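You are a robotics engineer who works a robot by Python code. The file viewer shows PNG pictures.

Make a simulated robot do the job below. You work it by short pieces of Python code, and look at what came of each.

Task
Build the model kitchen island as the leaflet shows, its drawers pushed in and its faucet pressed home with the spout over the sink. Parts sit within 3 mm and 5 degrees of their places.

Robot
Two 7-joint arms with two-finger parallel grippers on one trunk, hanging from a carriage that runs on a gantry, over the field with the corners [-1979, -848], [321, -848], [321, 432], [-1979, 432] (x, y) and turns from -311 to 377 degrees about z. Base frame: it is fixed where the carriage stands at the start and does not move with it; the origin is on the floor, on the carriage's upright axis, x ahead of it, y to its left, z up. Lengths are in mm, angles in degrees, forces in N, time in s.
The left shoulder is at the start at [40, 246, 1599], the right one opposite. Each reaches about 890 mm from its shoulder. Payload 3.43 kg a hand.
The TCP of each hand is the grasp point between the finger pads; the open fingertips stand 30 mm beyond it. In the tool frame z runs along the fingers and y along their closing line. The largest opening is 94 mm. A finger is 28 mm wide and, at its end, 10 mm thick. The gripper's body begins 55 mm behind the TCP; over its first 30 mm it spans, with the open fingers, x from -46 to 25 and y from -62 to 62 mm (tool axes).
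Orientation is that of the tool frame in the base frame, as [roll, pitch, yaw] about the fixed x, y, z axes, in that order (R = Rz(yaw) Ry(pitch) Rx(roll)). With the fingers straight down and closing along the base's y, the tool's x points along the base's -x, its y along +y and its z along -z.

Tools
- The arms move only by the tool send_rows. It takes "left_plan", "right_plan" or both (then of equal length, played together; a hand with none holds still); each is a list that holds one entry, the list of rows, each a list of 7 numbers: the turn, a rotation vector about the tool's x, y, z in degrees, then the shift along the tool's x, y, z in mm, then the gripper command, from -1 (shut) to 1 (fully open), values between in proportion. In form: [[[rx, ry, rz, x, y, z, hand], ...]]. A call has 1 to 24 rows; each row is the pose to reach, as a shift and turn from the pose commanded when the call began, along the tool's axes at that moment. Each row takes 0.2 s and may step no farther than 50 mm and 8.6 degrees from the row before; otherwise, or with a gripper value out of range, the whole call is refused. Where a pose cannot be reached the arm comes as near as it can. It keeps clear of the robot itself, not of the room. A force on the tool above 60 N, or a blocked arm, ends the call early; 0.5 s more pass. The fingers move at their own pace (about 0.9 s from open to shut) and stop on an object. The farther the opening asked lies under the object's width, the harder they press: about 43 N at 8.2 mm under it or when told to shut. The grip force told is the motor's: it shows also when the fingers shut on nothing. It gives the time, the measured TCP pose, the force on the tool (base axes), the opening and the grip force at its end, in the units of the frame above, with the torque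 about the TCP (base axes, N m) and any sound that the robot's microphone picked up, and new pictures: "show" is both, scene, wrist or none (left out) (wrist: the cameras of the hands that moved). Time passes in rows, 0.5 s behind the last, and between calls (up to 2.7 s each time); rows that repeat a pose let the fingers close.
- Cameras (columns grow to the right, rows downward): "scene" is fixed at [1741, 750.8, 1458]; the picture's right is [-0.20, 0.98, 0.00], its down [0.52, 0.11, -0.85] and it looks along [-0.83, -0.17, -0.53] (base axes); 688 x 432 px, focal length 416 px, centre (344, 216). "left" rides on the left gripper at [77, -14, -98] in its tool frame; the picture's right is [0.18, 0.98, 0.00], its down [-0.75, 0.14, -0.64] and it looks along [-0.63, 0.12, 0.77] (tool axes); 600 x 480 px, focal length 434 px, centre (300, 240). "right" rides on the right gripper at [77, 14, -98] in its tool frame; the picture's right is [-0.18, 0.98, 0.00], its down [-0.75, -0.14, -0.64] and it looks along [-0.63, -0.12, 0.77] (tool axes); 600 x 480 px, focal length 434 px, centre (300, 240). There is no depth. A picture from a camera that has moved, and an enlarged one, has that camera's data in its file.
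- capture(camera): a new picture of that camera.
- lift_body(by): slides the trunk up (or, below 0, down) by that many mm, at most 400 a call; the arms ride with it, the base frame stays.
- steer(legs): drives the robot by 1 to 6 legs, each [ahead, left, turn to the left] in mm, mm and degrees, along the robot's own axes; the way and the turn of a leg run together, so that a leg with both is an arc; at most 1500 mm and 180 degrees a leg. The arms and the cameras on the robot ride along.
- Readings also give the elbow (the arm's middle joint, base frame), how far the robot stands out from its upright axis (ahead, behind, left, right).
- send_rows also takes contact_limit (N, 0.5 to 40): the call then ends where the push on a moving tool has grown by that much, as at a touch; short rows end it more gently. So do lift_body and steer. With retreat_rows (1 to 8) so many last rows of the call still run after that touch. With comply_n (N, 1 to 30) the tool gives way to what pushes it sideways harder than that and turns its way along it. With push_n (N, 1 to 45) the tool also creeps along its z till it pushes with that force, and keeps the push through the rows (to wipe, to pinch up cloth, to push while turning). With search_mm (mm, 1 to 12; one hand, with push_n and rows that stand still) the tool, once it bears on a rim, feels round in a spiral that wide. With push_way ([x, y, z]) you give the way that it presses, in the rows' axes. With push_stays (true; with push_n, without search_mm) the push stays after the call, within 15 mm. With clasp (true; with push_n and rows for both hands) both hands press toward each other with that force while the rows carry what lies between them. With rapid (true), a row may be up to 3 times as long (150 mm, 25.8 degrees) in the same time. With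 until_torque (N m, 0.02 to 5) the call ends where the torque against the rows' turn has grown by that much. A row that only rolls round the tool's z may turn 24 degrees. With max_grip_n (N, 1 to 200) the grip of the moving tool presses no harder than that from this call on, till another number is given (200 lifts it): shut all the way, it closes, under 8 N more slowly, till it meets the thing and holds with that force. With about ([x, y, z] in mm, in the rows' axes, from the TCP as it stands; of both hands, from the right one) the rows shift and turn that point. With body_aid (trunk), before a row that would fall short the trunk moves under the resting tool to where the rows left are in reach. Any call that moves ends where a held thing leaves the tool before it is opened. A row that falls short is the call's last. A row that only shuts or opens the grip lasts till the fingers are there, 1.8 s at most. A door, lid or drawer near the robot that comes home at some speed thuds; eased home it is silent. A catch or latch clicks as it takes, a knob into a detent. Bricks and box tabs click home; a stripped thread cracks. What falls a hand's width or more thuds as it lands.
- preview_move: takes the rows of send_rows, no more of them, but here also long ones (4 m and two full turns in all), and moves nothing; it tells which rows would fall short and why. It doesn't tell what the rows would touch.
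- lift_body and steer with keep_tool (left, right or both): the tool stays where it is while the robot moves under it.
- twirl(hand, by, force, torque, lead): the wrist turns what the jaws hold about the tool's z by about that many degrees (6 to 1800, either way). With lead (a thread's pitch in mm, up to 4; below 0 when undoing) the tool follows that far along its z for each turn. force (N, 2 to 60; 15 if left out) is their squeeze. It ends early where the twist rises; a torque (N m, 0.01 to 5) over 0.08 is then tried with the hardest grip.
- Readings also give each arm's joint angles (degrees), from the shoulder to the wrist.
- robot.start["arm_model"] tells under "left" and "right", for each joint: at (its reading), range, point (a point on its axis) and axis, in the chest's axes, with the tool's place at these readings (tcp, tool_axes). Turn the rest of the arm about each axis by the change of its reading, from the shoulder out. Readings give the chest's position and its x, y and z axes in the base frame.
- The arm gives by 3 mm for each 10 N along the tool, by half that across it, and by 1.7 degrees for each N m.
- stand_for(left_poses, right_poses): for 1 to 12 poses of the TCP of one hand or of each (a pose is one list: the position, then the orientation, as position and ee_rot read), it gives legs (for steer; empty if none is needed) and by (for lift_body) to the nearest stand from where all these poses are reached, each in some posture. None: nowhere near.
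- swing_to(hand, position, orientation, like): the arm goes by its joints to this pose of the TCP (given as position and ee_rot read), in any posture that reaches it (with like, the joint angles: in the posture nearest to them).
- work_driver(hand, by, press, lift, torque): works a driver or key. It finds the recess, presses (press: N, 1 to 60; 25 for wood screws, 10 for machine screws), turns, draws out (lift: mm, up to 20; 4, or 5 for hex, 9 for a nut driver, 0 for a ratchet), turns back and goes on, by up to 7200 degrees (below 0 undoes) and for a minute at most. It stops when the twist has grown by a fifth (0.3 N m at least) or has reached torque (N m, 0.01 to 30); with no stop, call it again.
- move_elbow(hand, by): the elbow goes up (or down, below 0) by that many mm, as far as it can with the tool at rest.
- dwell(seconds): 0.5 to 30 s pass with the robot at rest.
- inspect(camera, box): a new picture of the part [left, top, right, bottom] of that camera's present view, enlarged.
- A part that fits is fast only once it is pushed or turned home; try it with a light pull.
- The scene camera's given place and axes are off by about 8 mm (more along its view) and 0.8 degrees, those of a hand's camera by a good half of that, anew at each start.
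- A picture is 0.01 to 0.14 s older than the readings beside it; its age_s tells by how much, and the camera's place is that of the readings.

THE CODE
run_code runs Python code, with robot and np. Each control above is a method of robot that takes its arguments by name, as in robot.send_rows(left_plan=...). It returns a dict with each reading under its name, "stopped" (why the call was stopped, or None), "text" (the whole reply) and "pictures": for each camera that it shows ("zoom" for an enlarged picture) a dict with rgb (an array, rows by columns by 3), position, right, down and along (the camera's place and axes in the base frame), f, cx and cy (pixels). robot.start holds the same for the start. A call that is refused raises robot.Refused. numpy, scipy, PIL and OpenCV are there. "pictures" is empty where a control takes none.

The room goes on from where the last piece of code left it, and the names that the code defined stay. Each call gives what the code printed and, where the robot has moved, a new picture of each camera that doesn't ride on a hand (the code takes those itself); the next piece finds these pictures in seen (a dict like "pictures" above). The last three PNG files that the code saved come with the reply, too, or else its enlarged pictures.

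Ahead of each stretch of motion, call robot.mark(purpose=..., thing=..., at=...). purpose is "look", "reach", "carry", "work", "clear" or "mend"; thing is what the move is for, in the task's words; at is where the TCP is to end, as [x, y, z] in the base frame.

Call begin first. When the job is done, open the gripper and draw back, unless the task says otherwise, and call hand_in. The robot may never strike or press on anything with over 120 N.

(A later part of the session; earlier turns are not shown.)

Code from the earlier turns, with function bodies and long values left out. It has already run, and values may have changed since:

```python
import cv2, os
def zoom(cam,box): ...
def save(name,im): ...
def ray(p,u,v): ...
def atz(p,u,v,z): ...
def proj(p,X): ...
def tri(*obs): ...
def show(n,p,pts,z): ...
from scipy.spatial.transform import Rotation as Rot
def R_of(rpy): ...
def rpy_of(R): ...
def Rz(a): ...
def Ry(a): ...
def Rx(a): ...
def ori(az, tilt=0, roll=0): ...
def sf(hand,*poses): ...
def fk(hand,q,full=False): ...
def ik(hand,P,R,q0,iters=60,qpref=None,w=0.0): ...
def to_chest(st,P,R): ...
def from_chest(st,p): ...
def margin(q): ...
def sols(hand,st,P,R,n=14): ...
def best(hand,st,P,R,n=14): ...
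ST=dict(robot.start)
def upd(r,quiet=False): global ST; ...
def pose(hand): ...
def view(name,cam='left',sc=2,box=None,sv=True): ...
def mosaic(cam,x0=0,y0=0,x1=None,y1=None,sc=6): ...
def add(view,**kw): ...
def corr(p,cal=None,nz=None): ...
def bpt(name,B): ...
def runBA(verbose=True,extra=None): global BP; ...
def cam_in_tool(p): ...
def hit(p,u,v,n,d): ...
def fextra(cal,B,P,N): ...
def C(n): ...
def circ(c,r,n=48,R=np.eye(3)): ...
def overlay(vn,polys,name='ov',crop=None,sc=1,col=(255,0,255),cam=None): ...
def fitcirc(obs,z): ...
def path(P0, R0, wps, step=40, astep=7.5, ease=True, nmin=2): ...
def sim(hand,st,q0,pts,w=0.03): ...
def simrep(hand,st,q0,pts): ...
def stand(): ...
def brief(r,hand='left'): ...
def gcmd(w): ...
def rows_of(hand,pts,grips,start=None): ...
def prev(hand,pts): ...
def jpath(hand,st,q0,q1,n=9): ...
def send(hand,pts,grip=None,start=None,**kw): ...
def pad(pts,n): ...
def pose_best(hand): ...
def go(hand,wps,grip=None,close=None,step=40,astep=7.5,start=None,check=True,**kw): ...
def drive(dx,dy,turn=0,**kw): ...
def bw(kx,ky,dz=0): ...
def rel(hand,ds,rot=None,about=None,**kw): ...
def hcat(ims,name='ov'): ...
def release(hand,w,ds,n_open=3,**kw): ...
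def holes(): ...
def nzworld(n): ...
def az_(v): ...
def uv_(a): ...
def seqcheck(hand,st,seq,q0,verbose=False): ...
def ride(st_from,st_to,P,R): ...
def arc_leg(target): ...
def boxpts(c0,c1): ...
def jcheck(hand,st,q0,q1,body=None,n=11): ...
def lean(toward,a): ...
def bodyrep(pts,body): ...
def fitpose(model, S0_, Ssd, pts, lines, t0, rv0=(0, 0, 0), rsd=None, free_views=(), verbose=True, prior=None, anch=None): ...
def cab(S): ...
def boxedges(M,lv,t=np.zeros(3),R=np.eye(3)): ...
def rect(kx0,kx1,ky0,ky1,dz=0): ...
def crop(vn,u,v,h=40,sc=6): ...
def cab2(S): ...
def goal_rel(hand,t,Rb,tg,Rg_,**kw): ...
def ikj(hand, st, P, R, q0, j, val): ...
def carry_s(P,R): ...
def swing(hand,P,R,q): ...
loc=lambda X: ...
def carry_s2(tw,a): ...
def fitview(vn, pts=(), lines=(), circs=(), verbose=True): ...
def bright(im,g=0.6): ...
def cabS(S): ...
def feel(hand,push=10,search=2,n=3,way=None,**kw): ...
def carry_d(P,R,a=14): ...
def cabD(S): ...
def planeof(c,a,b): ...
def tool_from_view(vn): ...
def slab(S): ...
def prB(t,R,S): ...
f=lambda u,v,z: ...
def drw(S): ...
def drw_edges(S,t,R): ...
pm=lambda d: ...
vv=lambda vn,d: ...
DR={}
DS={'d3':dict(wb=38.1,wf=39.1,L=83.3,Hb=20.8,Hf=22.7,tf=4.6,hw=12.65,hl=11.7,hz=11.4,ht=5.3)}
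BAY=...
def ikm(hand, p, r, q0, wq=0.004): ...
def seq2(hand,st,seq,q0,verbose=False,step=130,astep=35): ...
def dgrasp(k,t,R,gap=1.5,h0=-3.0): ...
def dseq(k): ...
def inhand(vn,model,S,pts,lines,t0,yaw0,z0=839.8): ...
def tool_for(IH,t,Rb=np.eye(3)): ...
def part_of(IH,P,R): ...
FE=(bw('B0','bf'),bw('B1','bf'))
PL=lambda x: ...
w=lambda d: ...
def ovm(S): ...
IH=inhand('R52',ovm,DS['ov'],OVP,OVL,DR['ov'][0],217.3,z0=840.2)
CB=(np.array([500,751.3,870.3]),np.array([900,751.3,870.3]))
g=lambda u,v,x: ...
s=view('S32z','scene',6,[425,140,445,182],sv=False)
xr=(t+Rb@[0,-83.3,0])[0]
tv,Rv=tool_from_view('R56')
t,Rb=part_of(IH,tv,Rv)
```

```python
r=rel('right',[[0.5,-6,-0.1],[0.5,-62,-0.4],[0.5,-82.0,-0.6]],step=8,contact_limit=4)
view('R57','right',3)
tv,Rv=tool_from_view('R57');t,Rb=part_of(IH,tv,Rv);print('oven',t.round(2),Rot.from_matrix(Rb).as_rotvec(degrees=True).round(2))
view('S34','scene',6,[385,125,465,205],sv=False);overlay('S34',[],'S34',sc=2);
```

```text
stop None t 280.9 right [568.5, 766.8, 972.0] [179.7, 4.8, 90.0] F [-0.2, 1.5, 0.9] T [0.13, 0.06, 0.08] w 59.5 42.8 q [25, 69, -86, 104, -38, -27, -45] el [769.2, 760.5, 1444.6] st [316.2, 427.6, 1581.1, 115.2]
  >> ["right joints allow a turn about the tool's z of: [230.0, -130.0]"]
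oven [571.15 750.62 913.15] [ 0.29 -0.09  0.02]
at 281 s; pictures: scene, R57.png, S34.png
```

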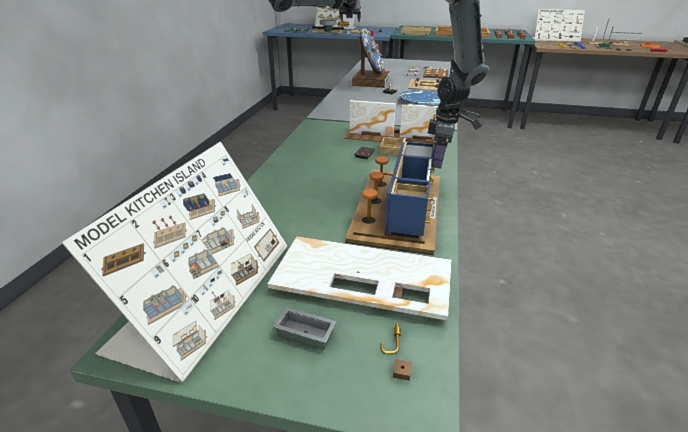

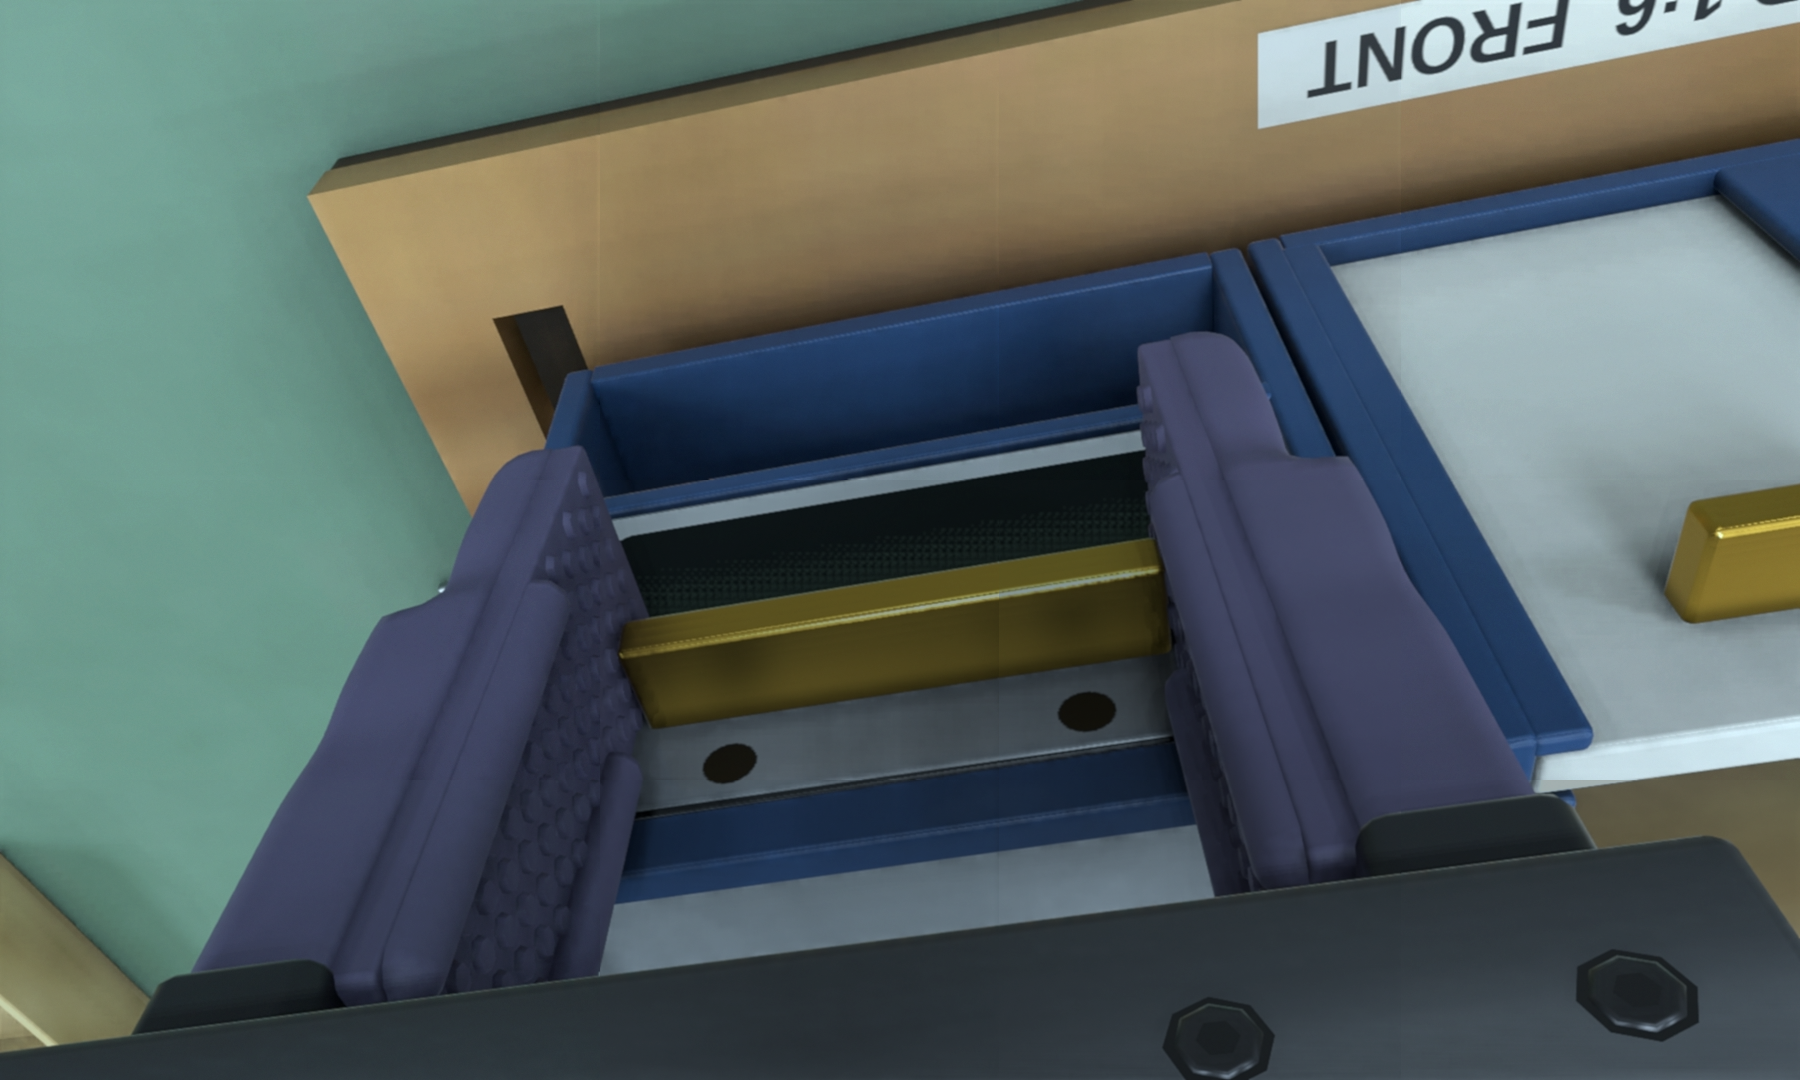

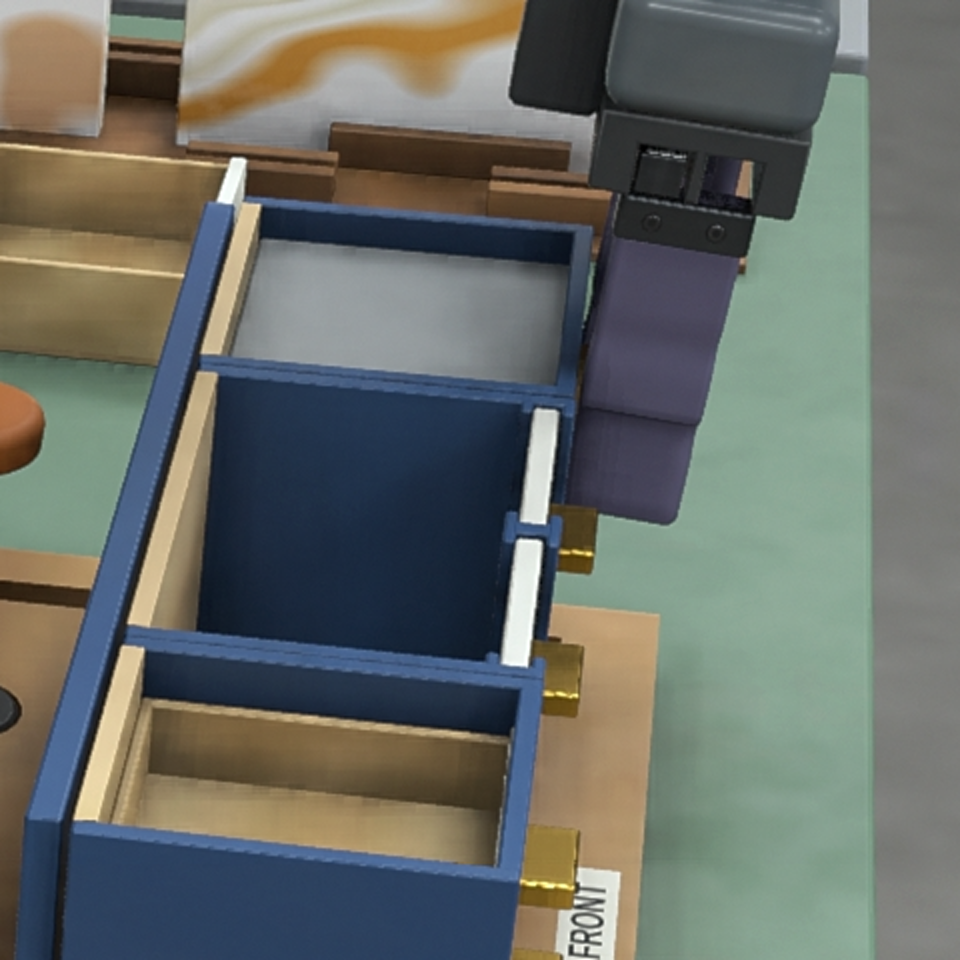

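```python
fitview('R57',[(bw('B0','bf'),307,196),(bw('ER0','ef'),492,319),(bw('ER1','ef'),563,305)],[FE+(1245,0),(bw('B0','bb'),bw('B0','bf'),471,515),PL(693.2)+(1716,175)])
c=C('R57');print([hit(c,u,v,[0,1,0],751.0).round(1) for u,v in((569,374),(591,371),(1211,254),(1240,249),(596,384),(1213,270),(604,498),(1139,406),(1250,244))])
P,R=pose_best('right')
G=dgrasp('d1',DR['d1'][0]*[1,1,0]+[0,0,839.8],DR['d1'][1],h0=-2.8);Hh=G[0]+DR['d1'][1]@np.array([0,8,50.])
robot.mark(purpose='reach',thing='wide drawer',at=G[0].round(1).tolist())
wps=[(P+[0,14,2],R),(P+[-45,36,6],ori(270,7)),(np.array([400,775,968.]),ori(270,14)),(Hh,G[1])]
pts=[(P,R)]+path(P,R,wps);simrep('right',stand(),ST['right_joint angles'],pts);prev('right',pts)
gs=[gcmd(76)]*5+[gcmd(44)]*(len(pts)-5)
r=send('right',pts,gs,start=(P,R))
view('R58','right',3)
overlay('R58',drw_edges(DS['d1'],*DR['d1'][:2]),'R58');
view('S35','scene',6,[385,125,465,245],sv=False);overlay('S35',[],'S35',sc=2);
```

```text
R57 noise [-0.04  0.93  0.47 -0.03  0.02 -0.02] res [ 2.9  0.3 -1.5  0.1 -5.2  1.  -0.5 -2.   0.9]
[array([516.9, 751. , 871.2]), array([520.7, 751. , 871.6]), array([621.2, 751. , 871. ]), array([625.6, 751. , 871.1]), array([522.3, 751. , 876.2]), array([620.6, 751. , 876.2]), array([528.7, 751. , 909.7]), array([604.3, 751. , 909.9]), array([627.4, 751. , 870.1])]
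  n 12 maxerr 0.1 minmargin 19 minelbow 1305 [ 33  19 -84  74 -63 -26 -22] [ 521.  768. 1305.]
  preview: every row is in reach
stop None t 284.2 right [262.0, 670.6, 927.6] [-180.0, 19.9, 89.2] F [0.1, -0.6, 0.4] T [-0.01, 0.01, 0.04] w 44.4 0.1 q [33, 20, -85, 75, -63, -26, -22] el [521.3, 767.2, 1304.6] st [317.3, 427.7, 1579.3, 115.2]
  >> ["right joints allow a turn about the tool's z of: [320.0, -190.0]"]
at 284 s; pictures: scene, R58.png, S35.png
```

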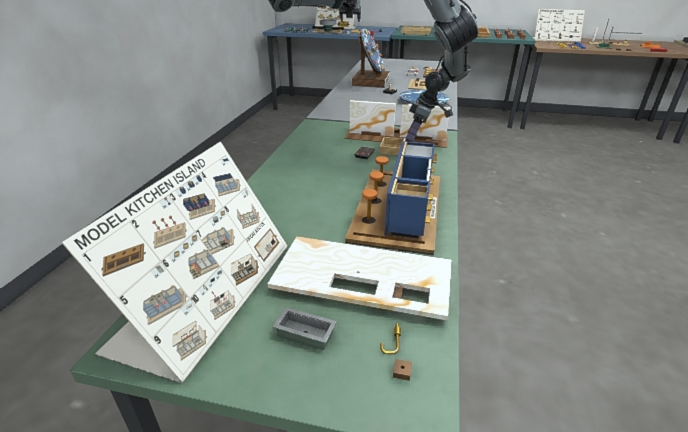

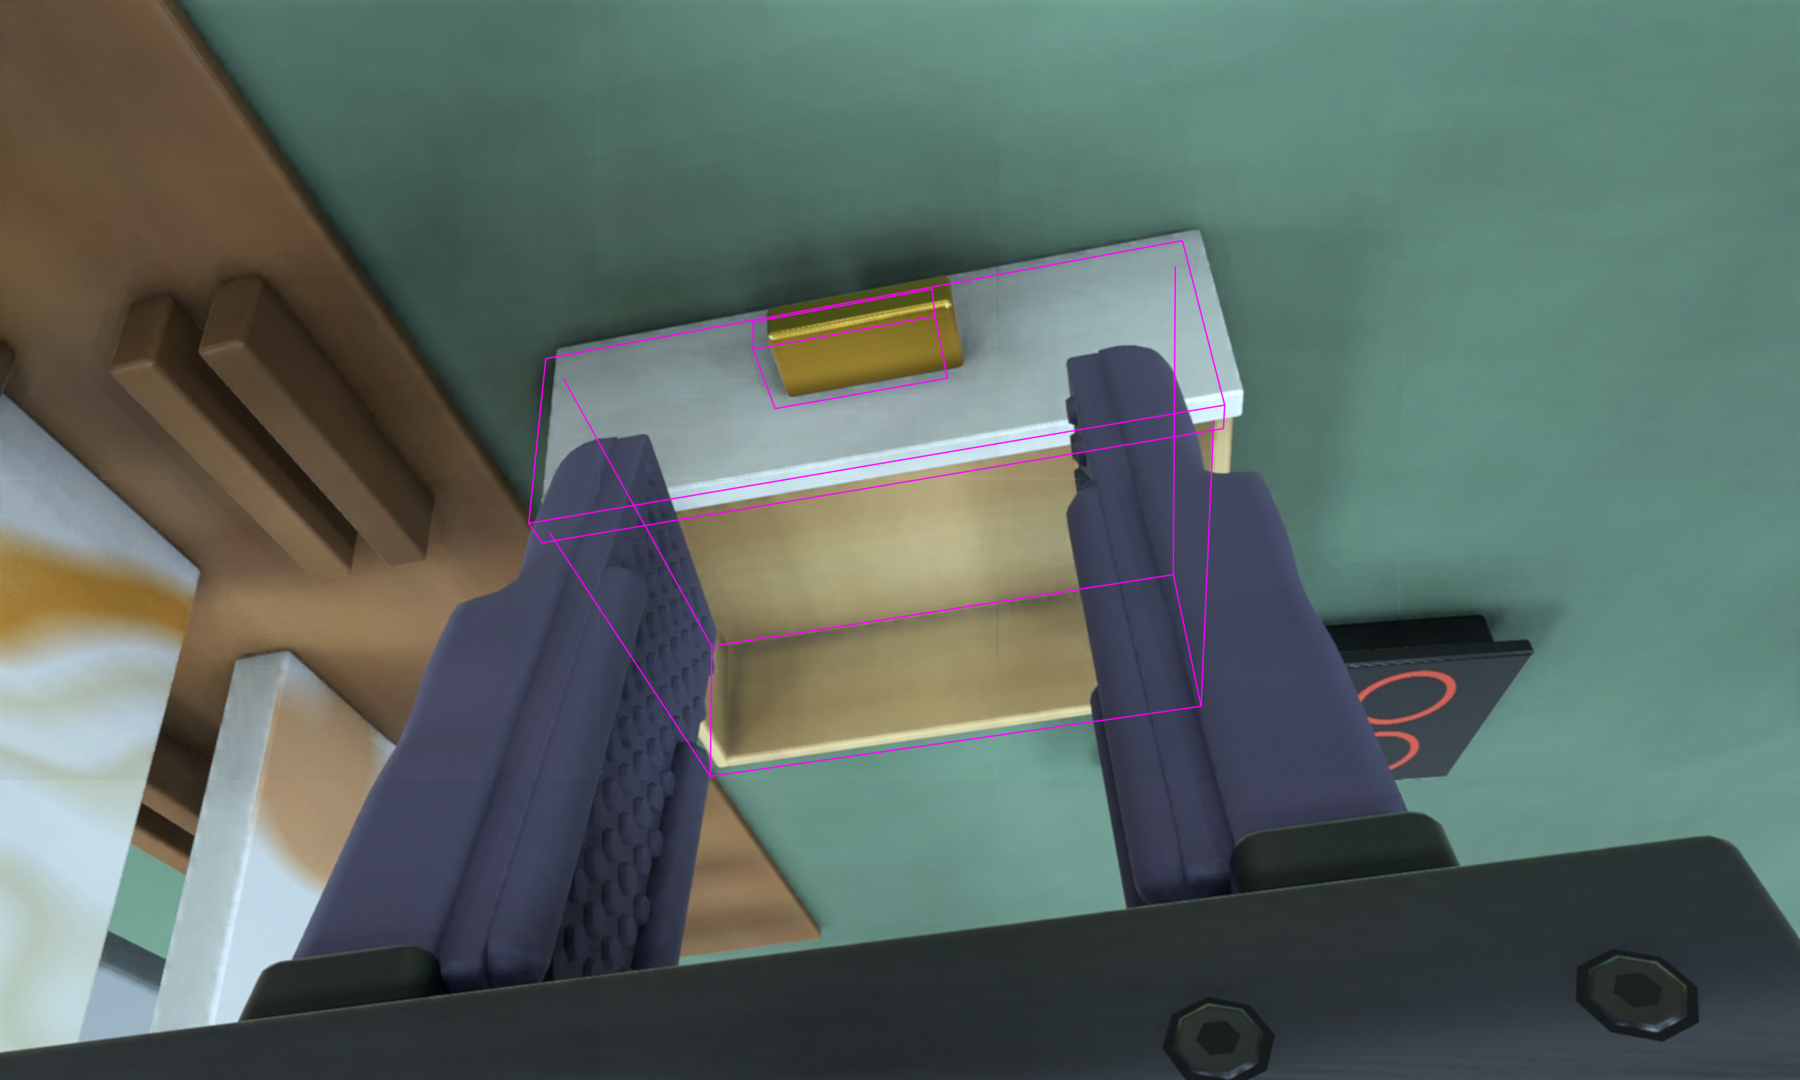

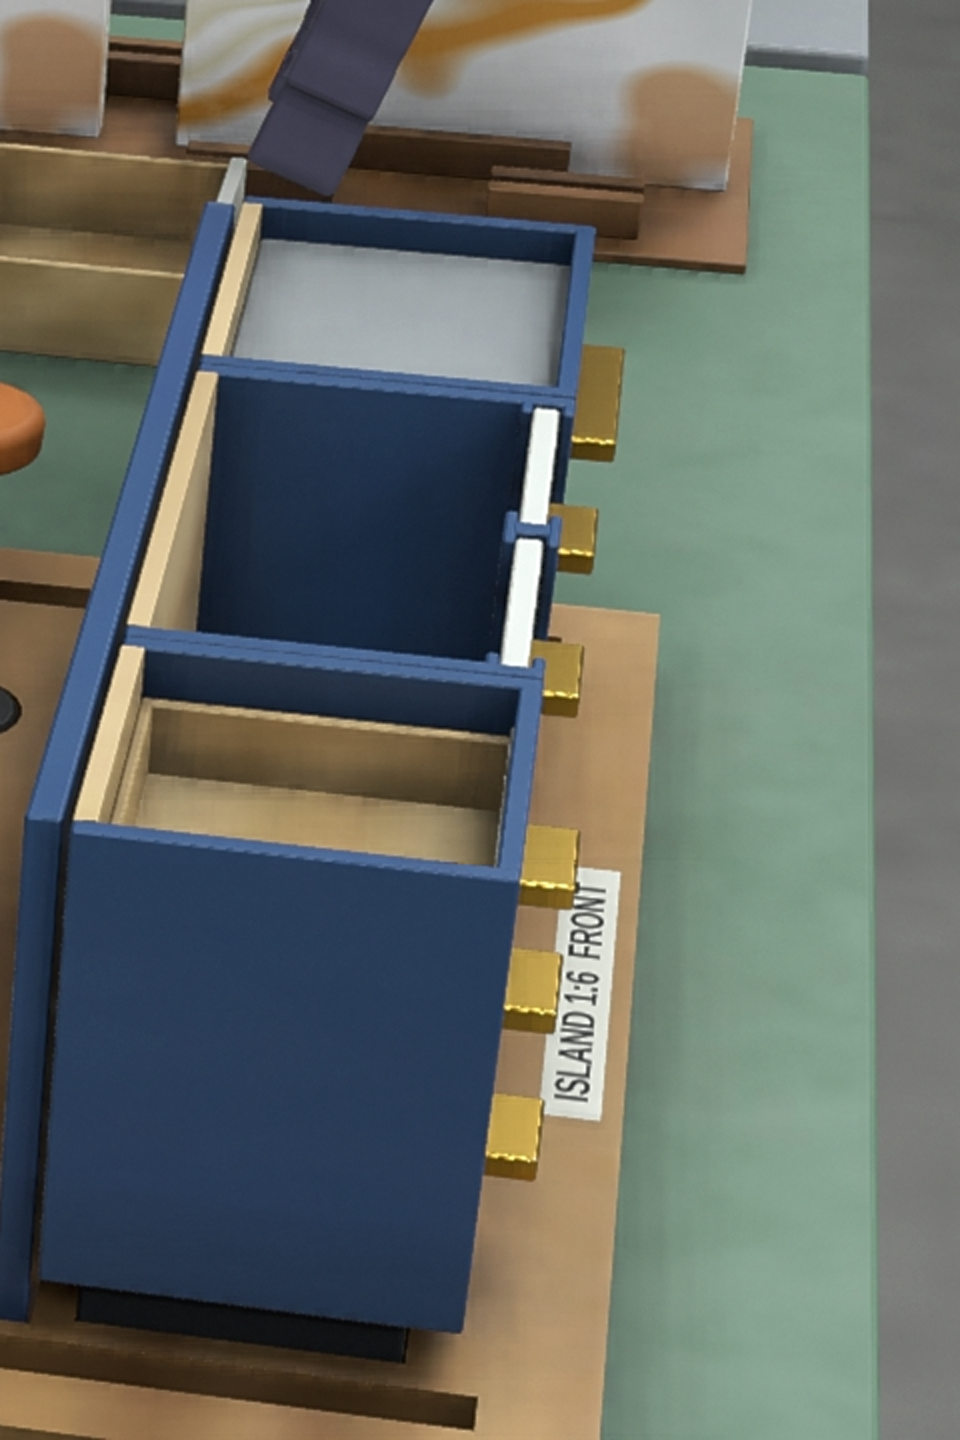

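```python
t,Rb,_=fitpose(drw,DS['d1'],{},vv('R58',dict(FBp=(1200,229),FBm=(557,349),FTp=(1244,391),BTp=(1241,413),RTm=(720,767),GTm=(788,397),GTp=(964,364),HTp=(951,304),HTm=(769,338))),[('R58','FTp','FTm',1068,420),('R58','FTp','FTm',668,490),('R58','RTp','RTm',1090,713)],DR['d1'][0],(0,0,-1),rsd=(.1,.1,3),prior=lambda t,R,S:[(t[2]-839.8)/1.])
tv,Rv=tool_from_view('R58');P,R=pose_best('right');print(tv,P)
G=dgrasp('d1',t,Rb,h0=-2.6);td1=t
s=(tv,Rot.from_matrix([Rv,R]).mean().as_matrix())
r=go('right',[(G[0]+[0,2,14],G[1]),G],start=s,step=25,close=-1)
view('R59','right',3);print(G[0],pose_best('right')[0],tool_from_view('R59')[0])
```

```text
rms 1.3 []
t [263.31 640.53 839.17] +- [0.08 0.27 0.26] rv [ 0.08  0.06 -1.02] +- [0.1  0.09 0.13] {} {}
[265.94822499 670.54106085 926.58753791] [263.9741125  670.57053042 927.09376895]
stop None t 286.5 right [261.2, 667.7, 875.9] [-179.9, 20.0, 88.7] F [-0.1, 0.8, -0.3] T [-0.04, 0.02, 0.06] w 24.6 42.7 q [31, 14, -87, 61, -56, -23, -30] el [495.6, 748.7, 1294.0] st [317.3, 427.6, 1579.3, 115.2]
  >> ["right joints allow a turn about the tool's z of: [310.0, -180.0]"]
[263.79931752 665.52777592 876.73171134] [261.79737336 667.12352599 876.47301783] [262.39474672 666.54705198 877.04603567]
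at 287 s; pictures: scene, R59.png
```

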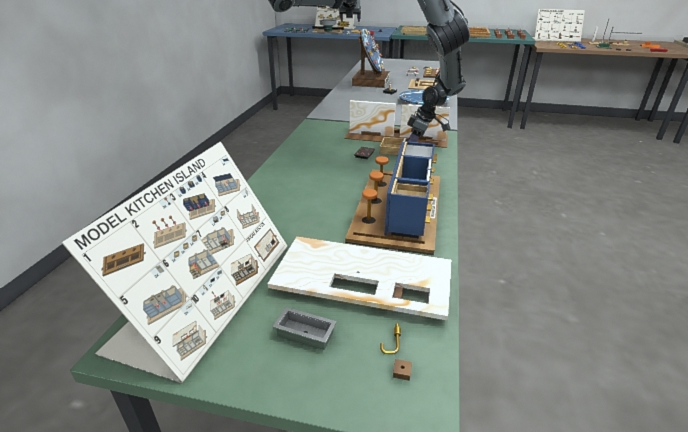

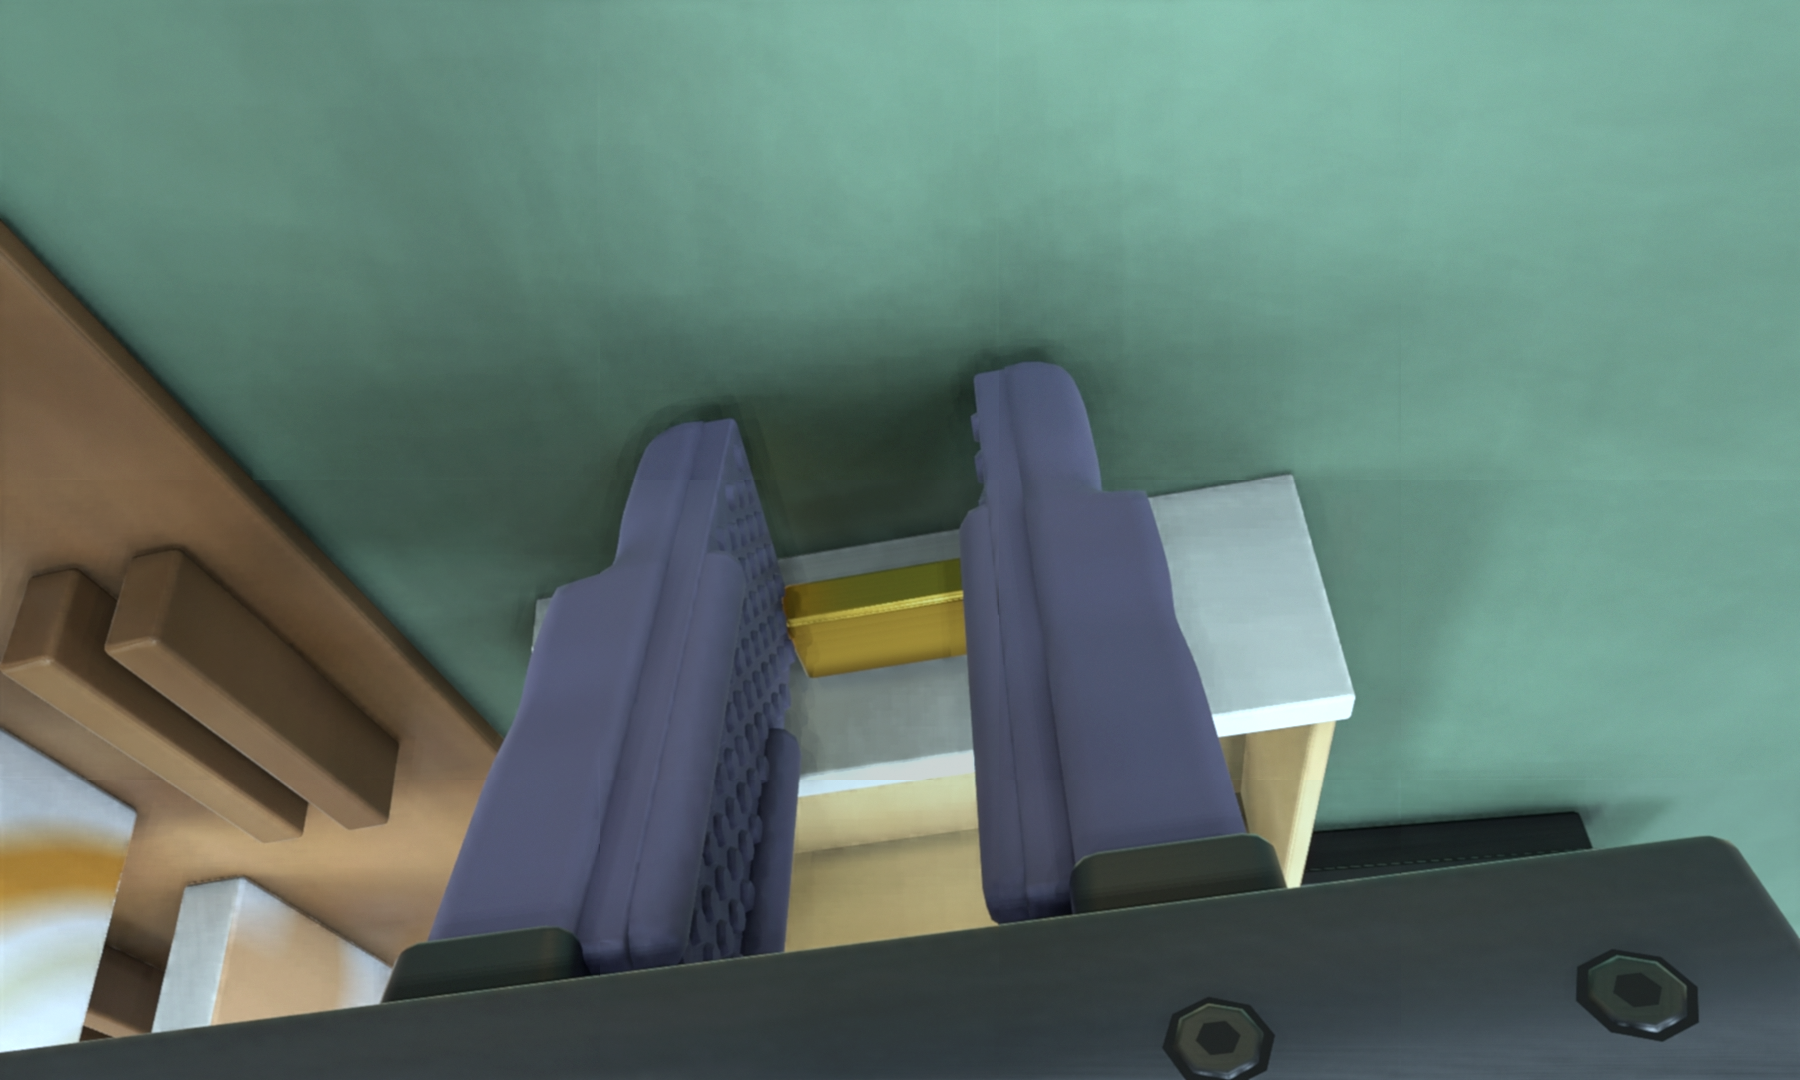

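```python
IH=inhand('R59',drw,DS['d1'],[('FBp',1293,474),('FTp',1355,695),('BTp',1350,717),('GTm',809,678),('FBm',536,600)],
  [('FTp','FTm',799,777),('FTp','FTm',971,751),('FTp','FTm',1213,715),('BTp','BTm',799,797),('BTp','BTm',973,773),('STp','RTp',1300,885),('STp','RTp',1335,725),('FBp','FBm',780,559),('FBp','FBm',958,530)],td1,-1.2,z0=839.6)
print(IH[0].round(2),Rot.from_matrix(ori(270,20)@IH[1]).as_rotvec(degrees=True).round(2))
BAY['d1']=np.array([570.5,750.3,875.7])
F=tool_for(IH,BAY['d1']+[0,93,1.5]);print(F[0],rpy_of(F[1]))
P,R=pose_best('right')
wps=[(P+[2,4,22],R),(P+[45,85,48],R),(np.array([420,865,924.]),F[1]),(F[0]+[-45,13,3],F[1]),F]
pts=path(P,R,wps);bodyrep(pts,(boxpts([-49,-83.3,0],[49,0,33])@IH[1].T+IH[0]))
robot.mark(purpose='carry',thing='wide drawer',at=[570.5,776,914])
r=go('right',wps)
view('R60','right',3);view('S36','scene',6,[400,135,480,215],sv=False)
P,R=pose_best('right');t,Rb=part_of(IH,P,R);print(t,Rot.from_matrix(Rb).as_rotvec(degrees=True))
overlay('S36',drw_edges(DS['d1'],t,Rb),'S36',sc=2);
```

```text
rms 1.3 [('R59FBp', np.float64(-2.6))]
t [261.83 639.78 840.27] +- [0.08 0.25 0.15] rv [-0.52  0.21 -1.32] +- [0.3  0.14 0.22] {} {}
[-1.249e+01  2.000e-02  4.374e+01] [-0.41  0.28  0.03]
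[570.31368833 869.73284336 914.21412201] [179.70667582  19.59465857  89.87492721]
    [263. 670. 895.] [212. 559. 858.] [312. 645. 892.]
    [294. 730. 923.] [242. 619. 886.] [342. 705. 920.]
    [336. 793. 924.] [285. 682. 887.] [385. 767. 921.]
    [388. 848. 924.] [339. 738. 887.] [437. 822. 920.]
    [458. 875. 922.] [409. 765. 885.] [507. 848. 918.]
    [533. 882. 917.] [484. 772. 880.] [582. 856. 913.]
    [570. 870. 914.] [522. 760. 877.] [620. 843. 910.]
stop None t 289.6 right [567.9, 867.9, 913.4] [179.8, 19.5, 90.1] F [1.1, -0.3, -1.0] T [0.04, -0.01, 0.01] w 24.6 43.2 q [36, 48, -84, 59, -58, -1, -59] el [667.7, 801.6, 1380.2] st [317.2, 427.6, 1579.3, 115.2]
  >> ["right joints allow a turn about the tool's z of: [360.0, -140.0]"]
[569.43923544 842.18525322 876.65753558] [0.05825747 0.05594784 0.2370572 ]
at 290 s; pictures: scene, R60.png, S36.png
```

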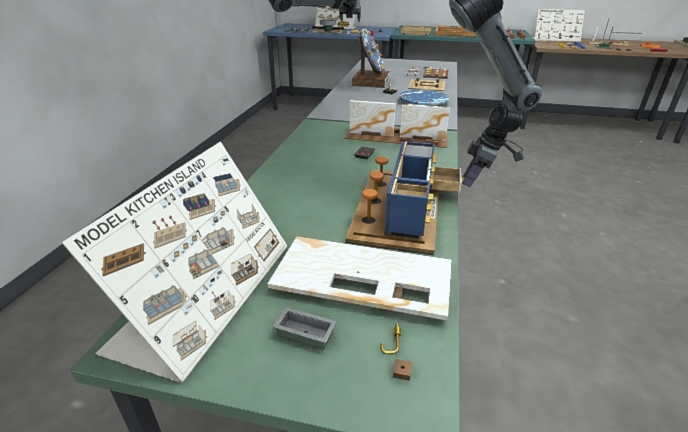

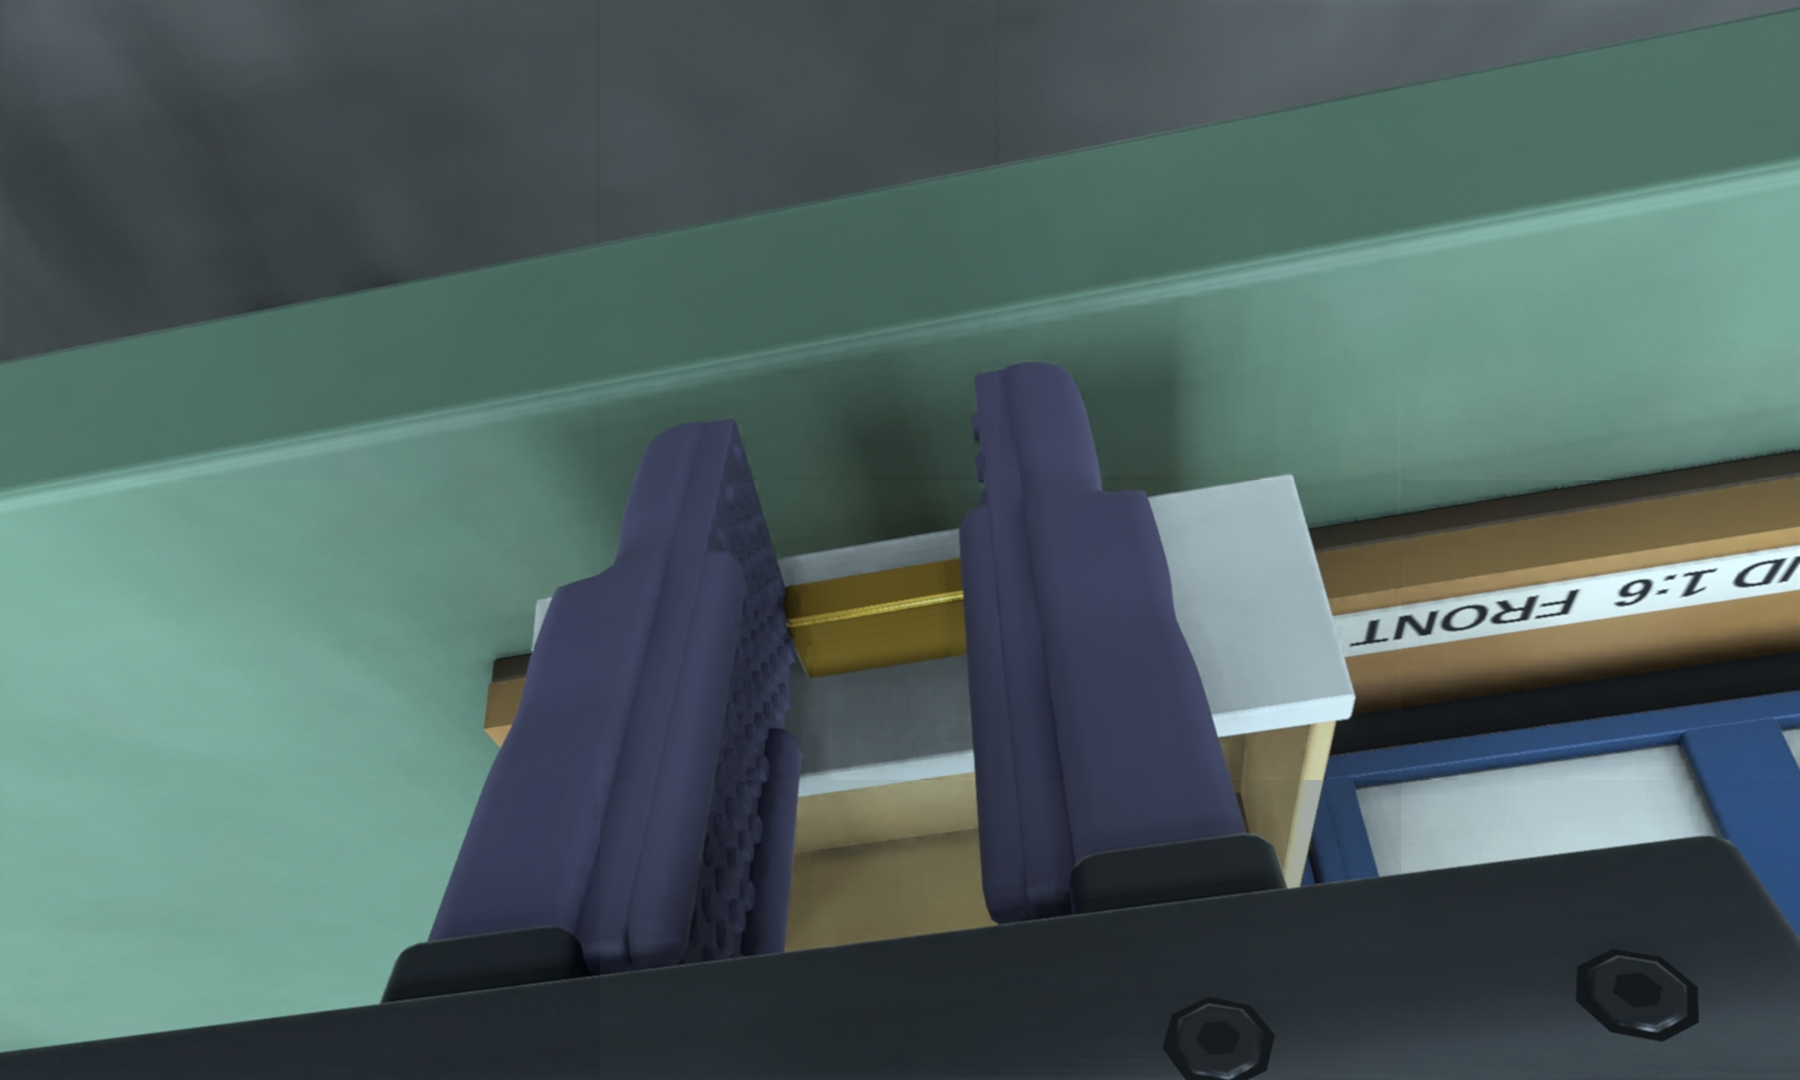

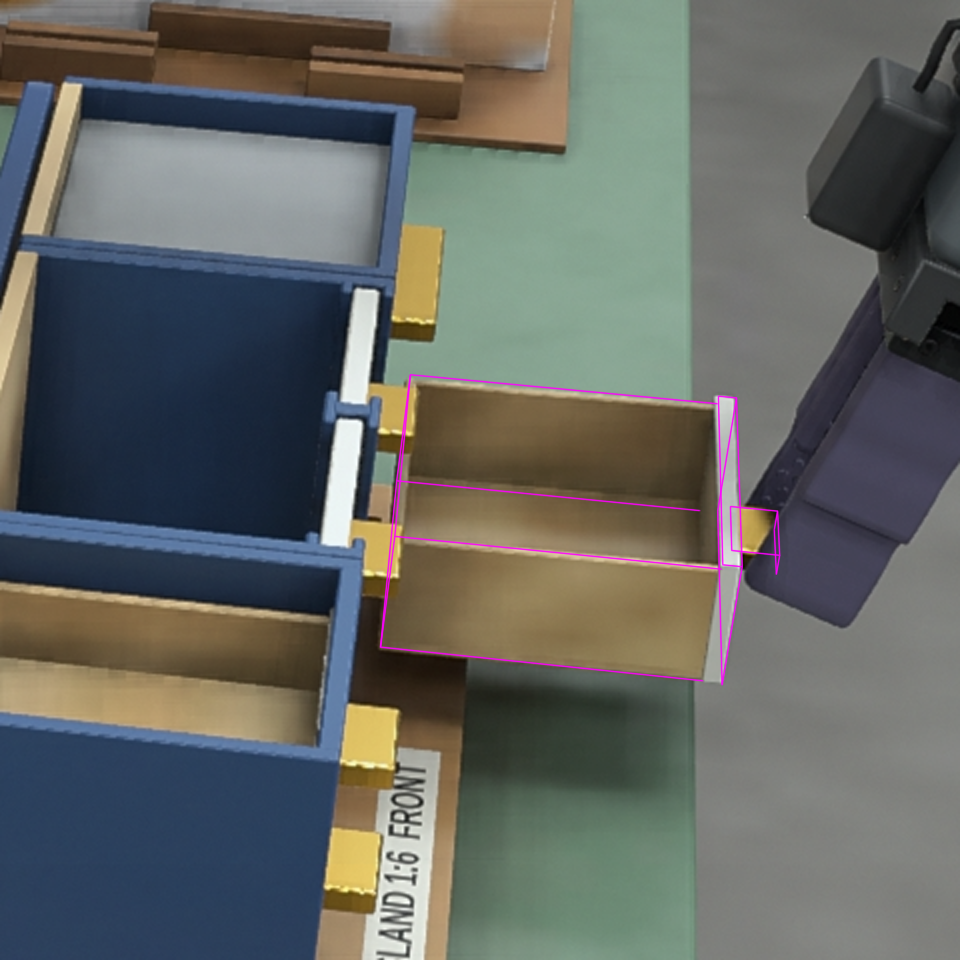

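```python
fitview('R60',[(bw('B0','bf'),485,730)],[FE+(1332,601),FE+(1800,525),PL(693.2)+(1679,734),PL(693.2)+(1722,835),PL(709.1)+(1776,720),CB+(1330,756),CB+(1800,690)])
tv,Rv=tool_from_view('R60');t,Rb=part_of(IH,tv,Rv);print('drawer',t.round(2),Rot.from_matrix(Rb).as_rotvec(degrees=True).round(2),'rear',(t+Rb@[0,-83.3,0]).round(2))
c=C('R60');print([hit(c,u,v,[0,1,0],751.0).round(1) for u,v in((1314,880),(1307,845),(1357,786),(1378,874))])
cs=C('S36');print([hit(cs,u/2,v/2,[1,0,0],t[0]+w).round(1) for u,v,w in((381,648,48.1),(722,683,49.1),(741,565,49.1),(736,398,-49.1))])
```

```text
R60 noise [-0.99  0.32  1.16 -0.01 -0.05  0.04] res [ 0.4 -0.2  2.  -1.1 -0.3  0.1 -1.5 -0.4 -0.4]
drawer [569.47 841.87 876.61] [0.01 0.02 0.21] rear [569.78 758.57 876.59]
[array([626. , 751. , 893.8]), array([626.3, 751. , 887. ]), array([637.4, 751. , 876.9]), array([636.9, 751. , 894.2])]
[array([617.6, 759.2, 876.1]), array([618.6, 842.3, 877.1]), array([618.6, 842. , 909.7]), array([520.4, 841.8, 909.4])]
at 290 s; pictures: none, as the robot has not moved
```

```python
robot.mark(purpose='work',thing='wide drawer',at=[570.4,777,913])
r=rel('right',[[0.8,-4,0.6],[0.9,-20,0.6],[0.9,-78,-0.3],[0.9,-92.0,-0.4]],step=8,contact_limit=3.5)
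view('R61','right',3)
tv,Rv=tool_from_view('R61');t,Rb=part_of(IH,tv,Rv);print('drawer',t.round(2),Rot.from_matrix(Rb).as_rotvec(degrees=True).round(2))
view('S37','scene',6,[385,125,465,205],sv=False);overlay('S37',[],'S37',sc=2);
```

```text
stop stopped in row 13 (right hand): the force on the tool changed by as much as was asked; the commanded pose now lies on the row's line, as far along as the tool got t 294.0 right [568.8, 781.6, 913.7] [180.0, 19.6, 90.2] F [1.1, -0.3, -2.5] T [0.07, 0.06, 0.0] w 24.6 42.8 q [27, 56, -83, 78, -52, -9, -51] el [716.7, 775.7, 1388.9] st [317.3, 427.4, 1579.3, 115.2]
  >> ["right joints allow a turn about the tool's z of: [360.0, -140.0]", "stopped in row 13 (right hand): the force on the tool changed by as much as was asked; the commanded pose now lies on the row's line, as far along as the tool got"]
drawer [571.   755.43 875.82] [0.18 0.1  0.31]
at 294 s; pictures: scene, R61.png, S37.png
```

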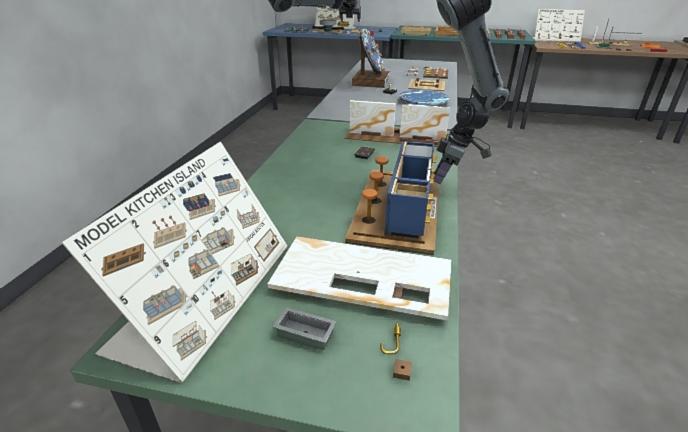

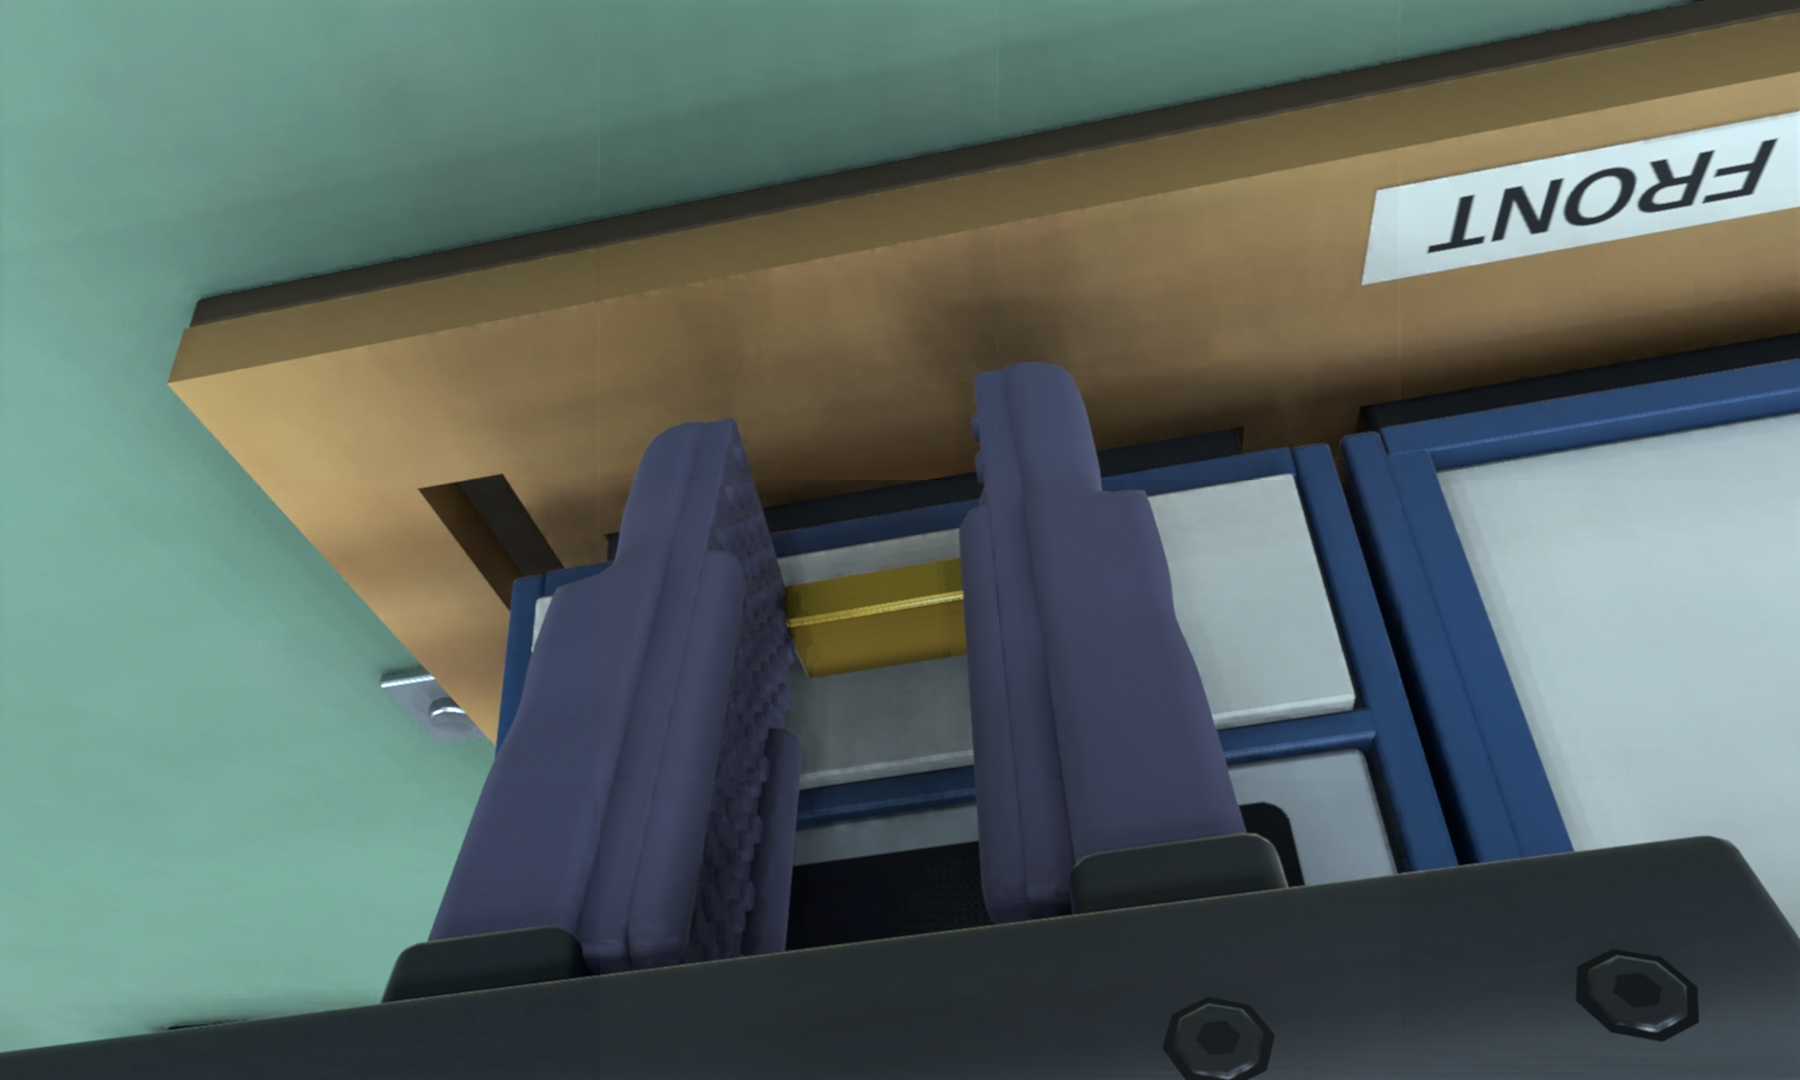

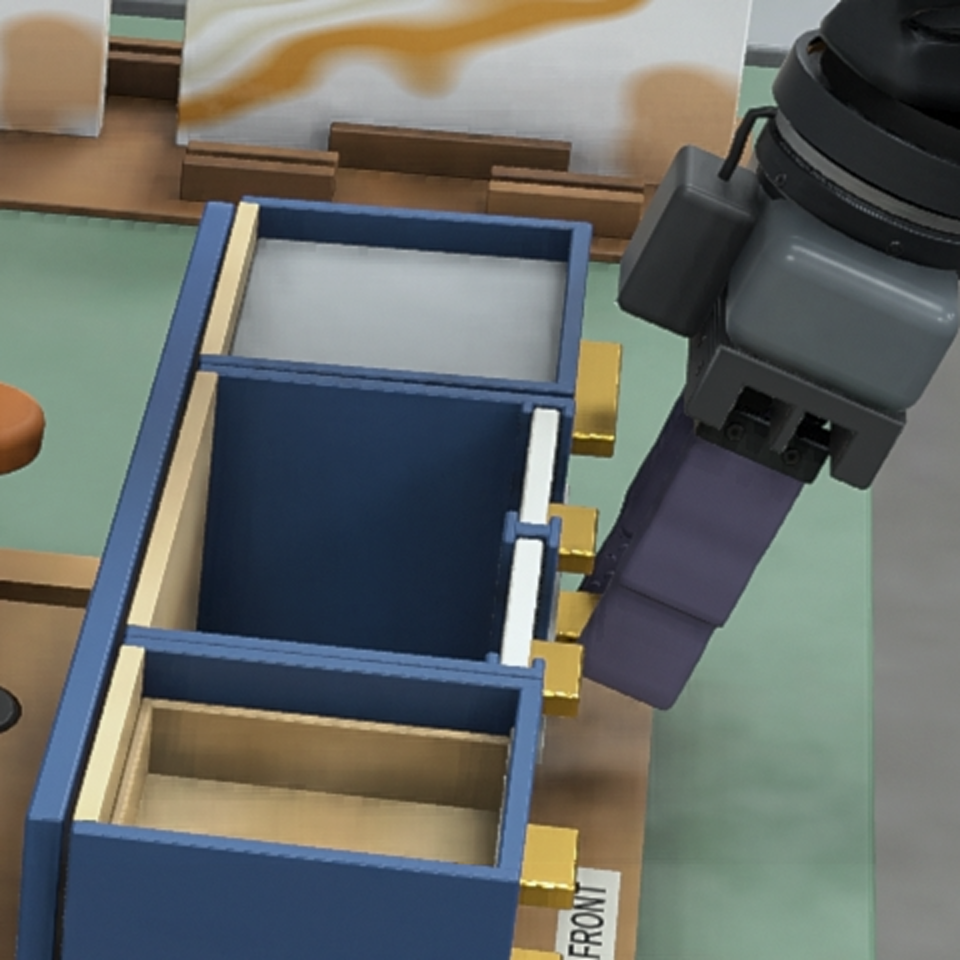

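```python
r=rel('right',[[0.3,-0.5,-1.2],[0.3,-4.8,-1.3]],step=2,contact_limit=5)
view('R62','right',3)
tv,Rv=tool_from_view('R62');t,Rb=part_of(IH,tv,Rv);print('drawer',t.round(2),Rot.from_matrix(Rb).as_rotvec(degrees=True).round(2))
view('S38','scene',6,[385,125,465,205],sv=False);overlay('S38',[],'S38',sc=2);
```

```text
stop None t 295.2 right [569.4, 778.3, 913.5] [179.9, 19.5, 90.1] F [0.1, 1.9, -1.2] T [0.03, 0.01, 0.02] w 24.6 42.5 q [27, 56, -83, 79, -52, -10, -51] el [714.6, 774.6, 1389.1] st [317.3, 427.8, 1579.3, 115.2]
  >> ["right joints allow a turn about the tool's z of: [360.0, -140.0]"]
drawer [570.87 751.51 876.95] [0.18 0.15 0.3 ]
at 295 s; pictures: scene, R62.png, S38.png
```

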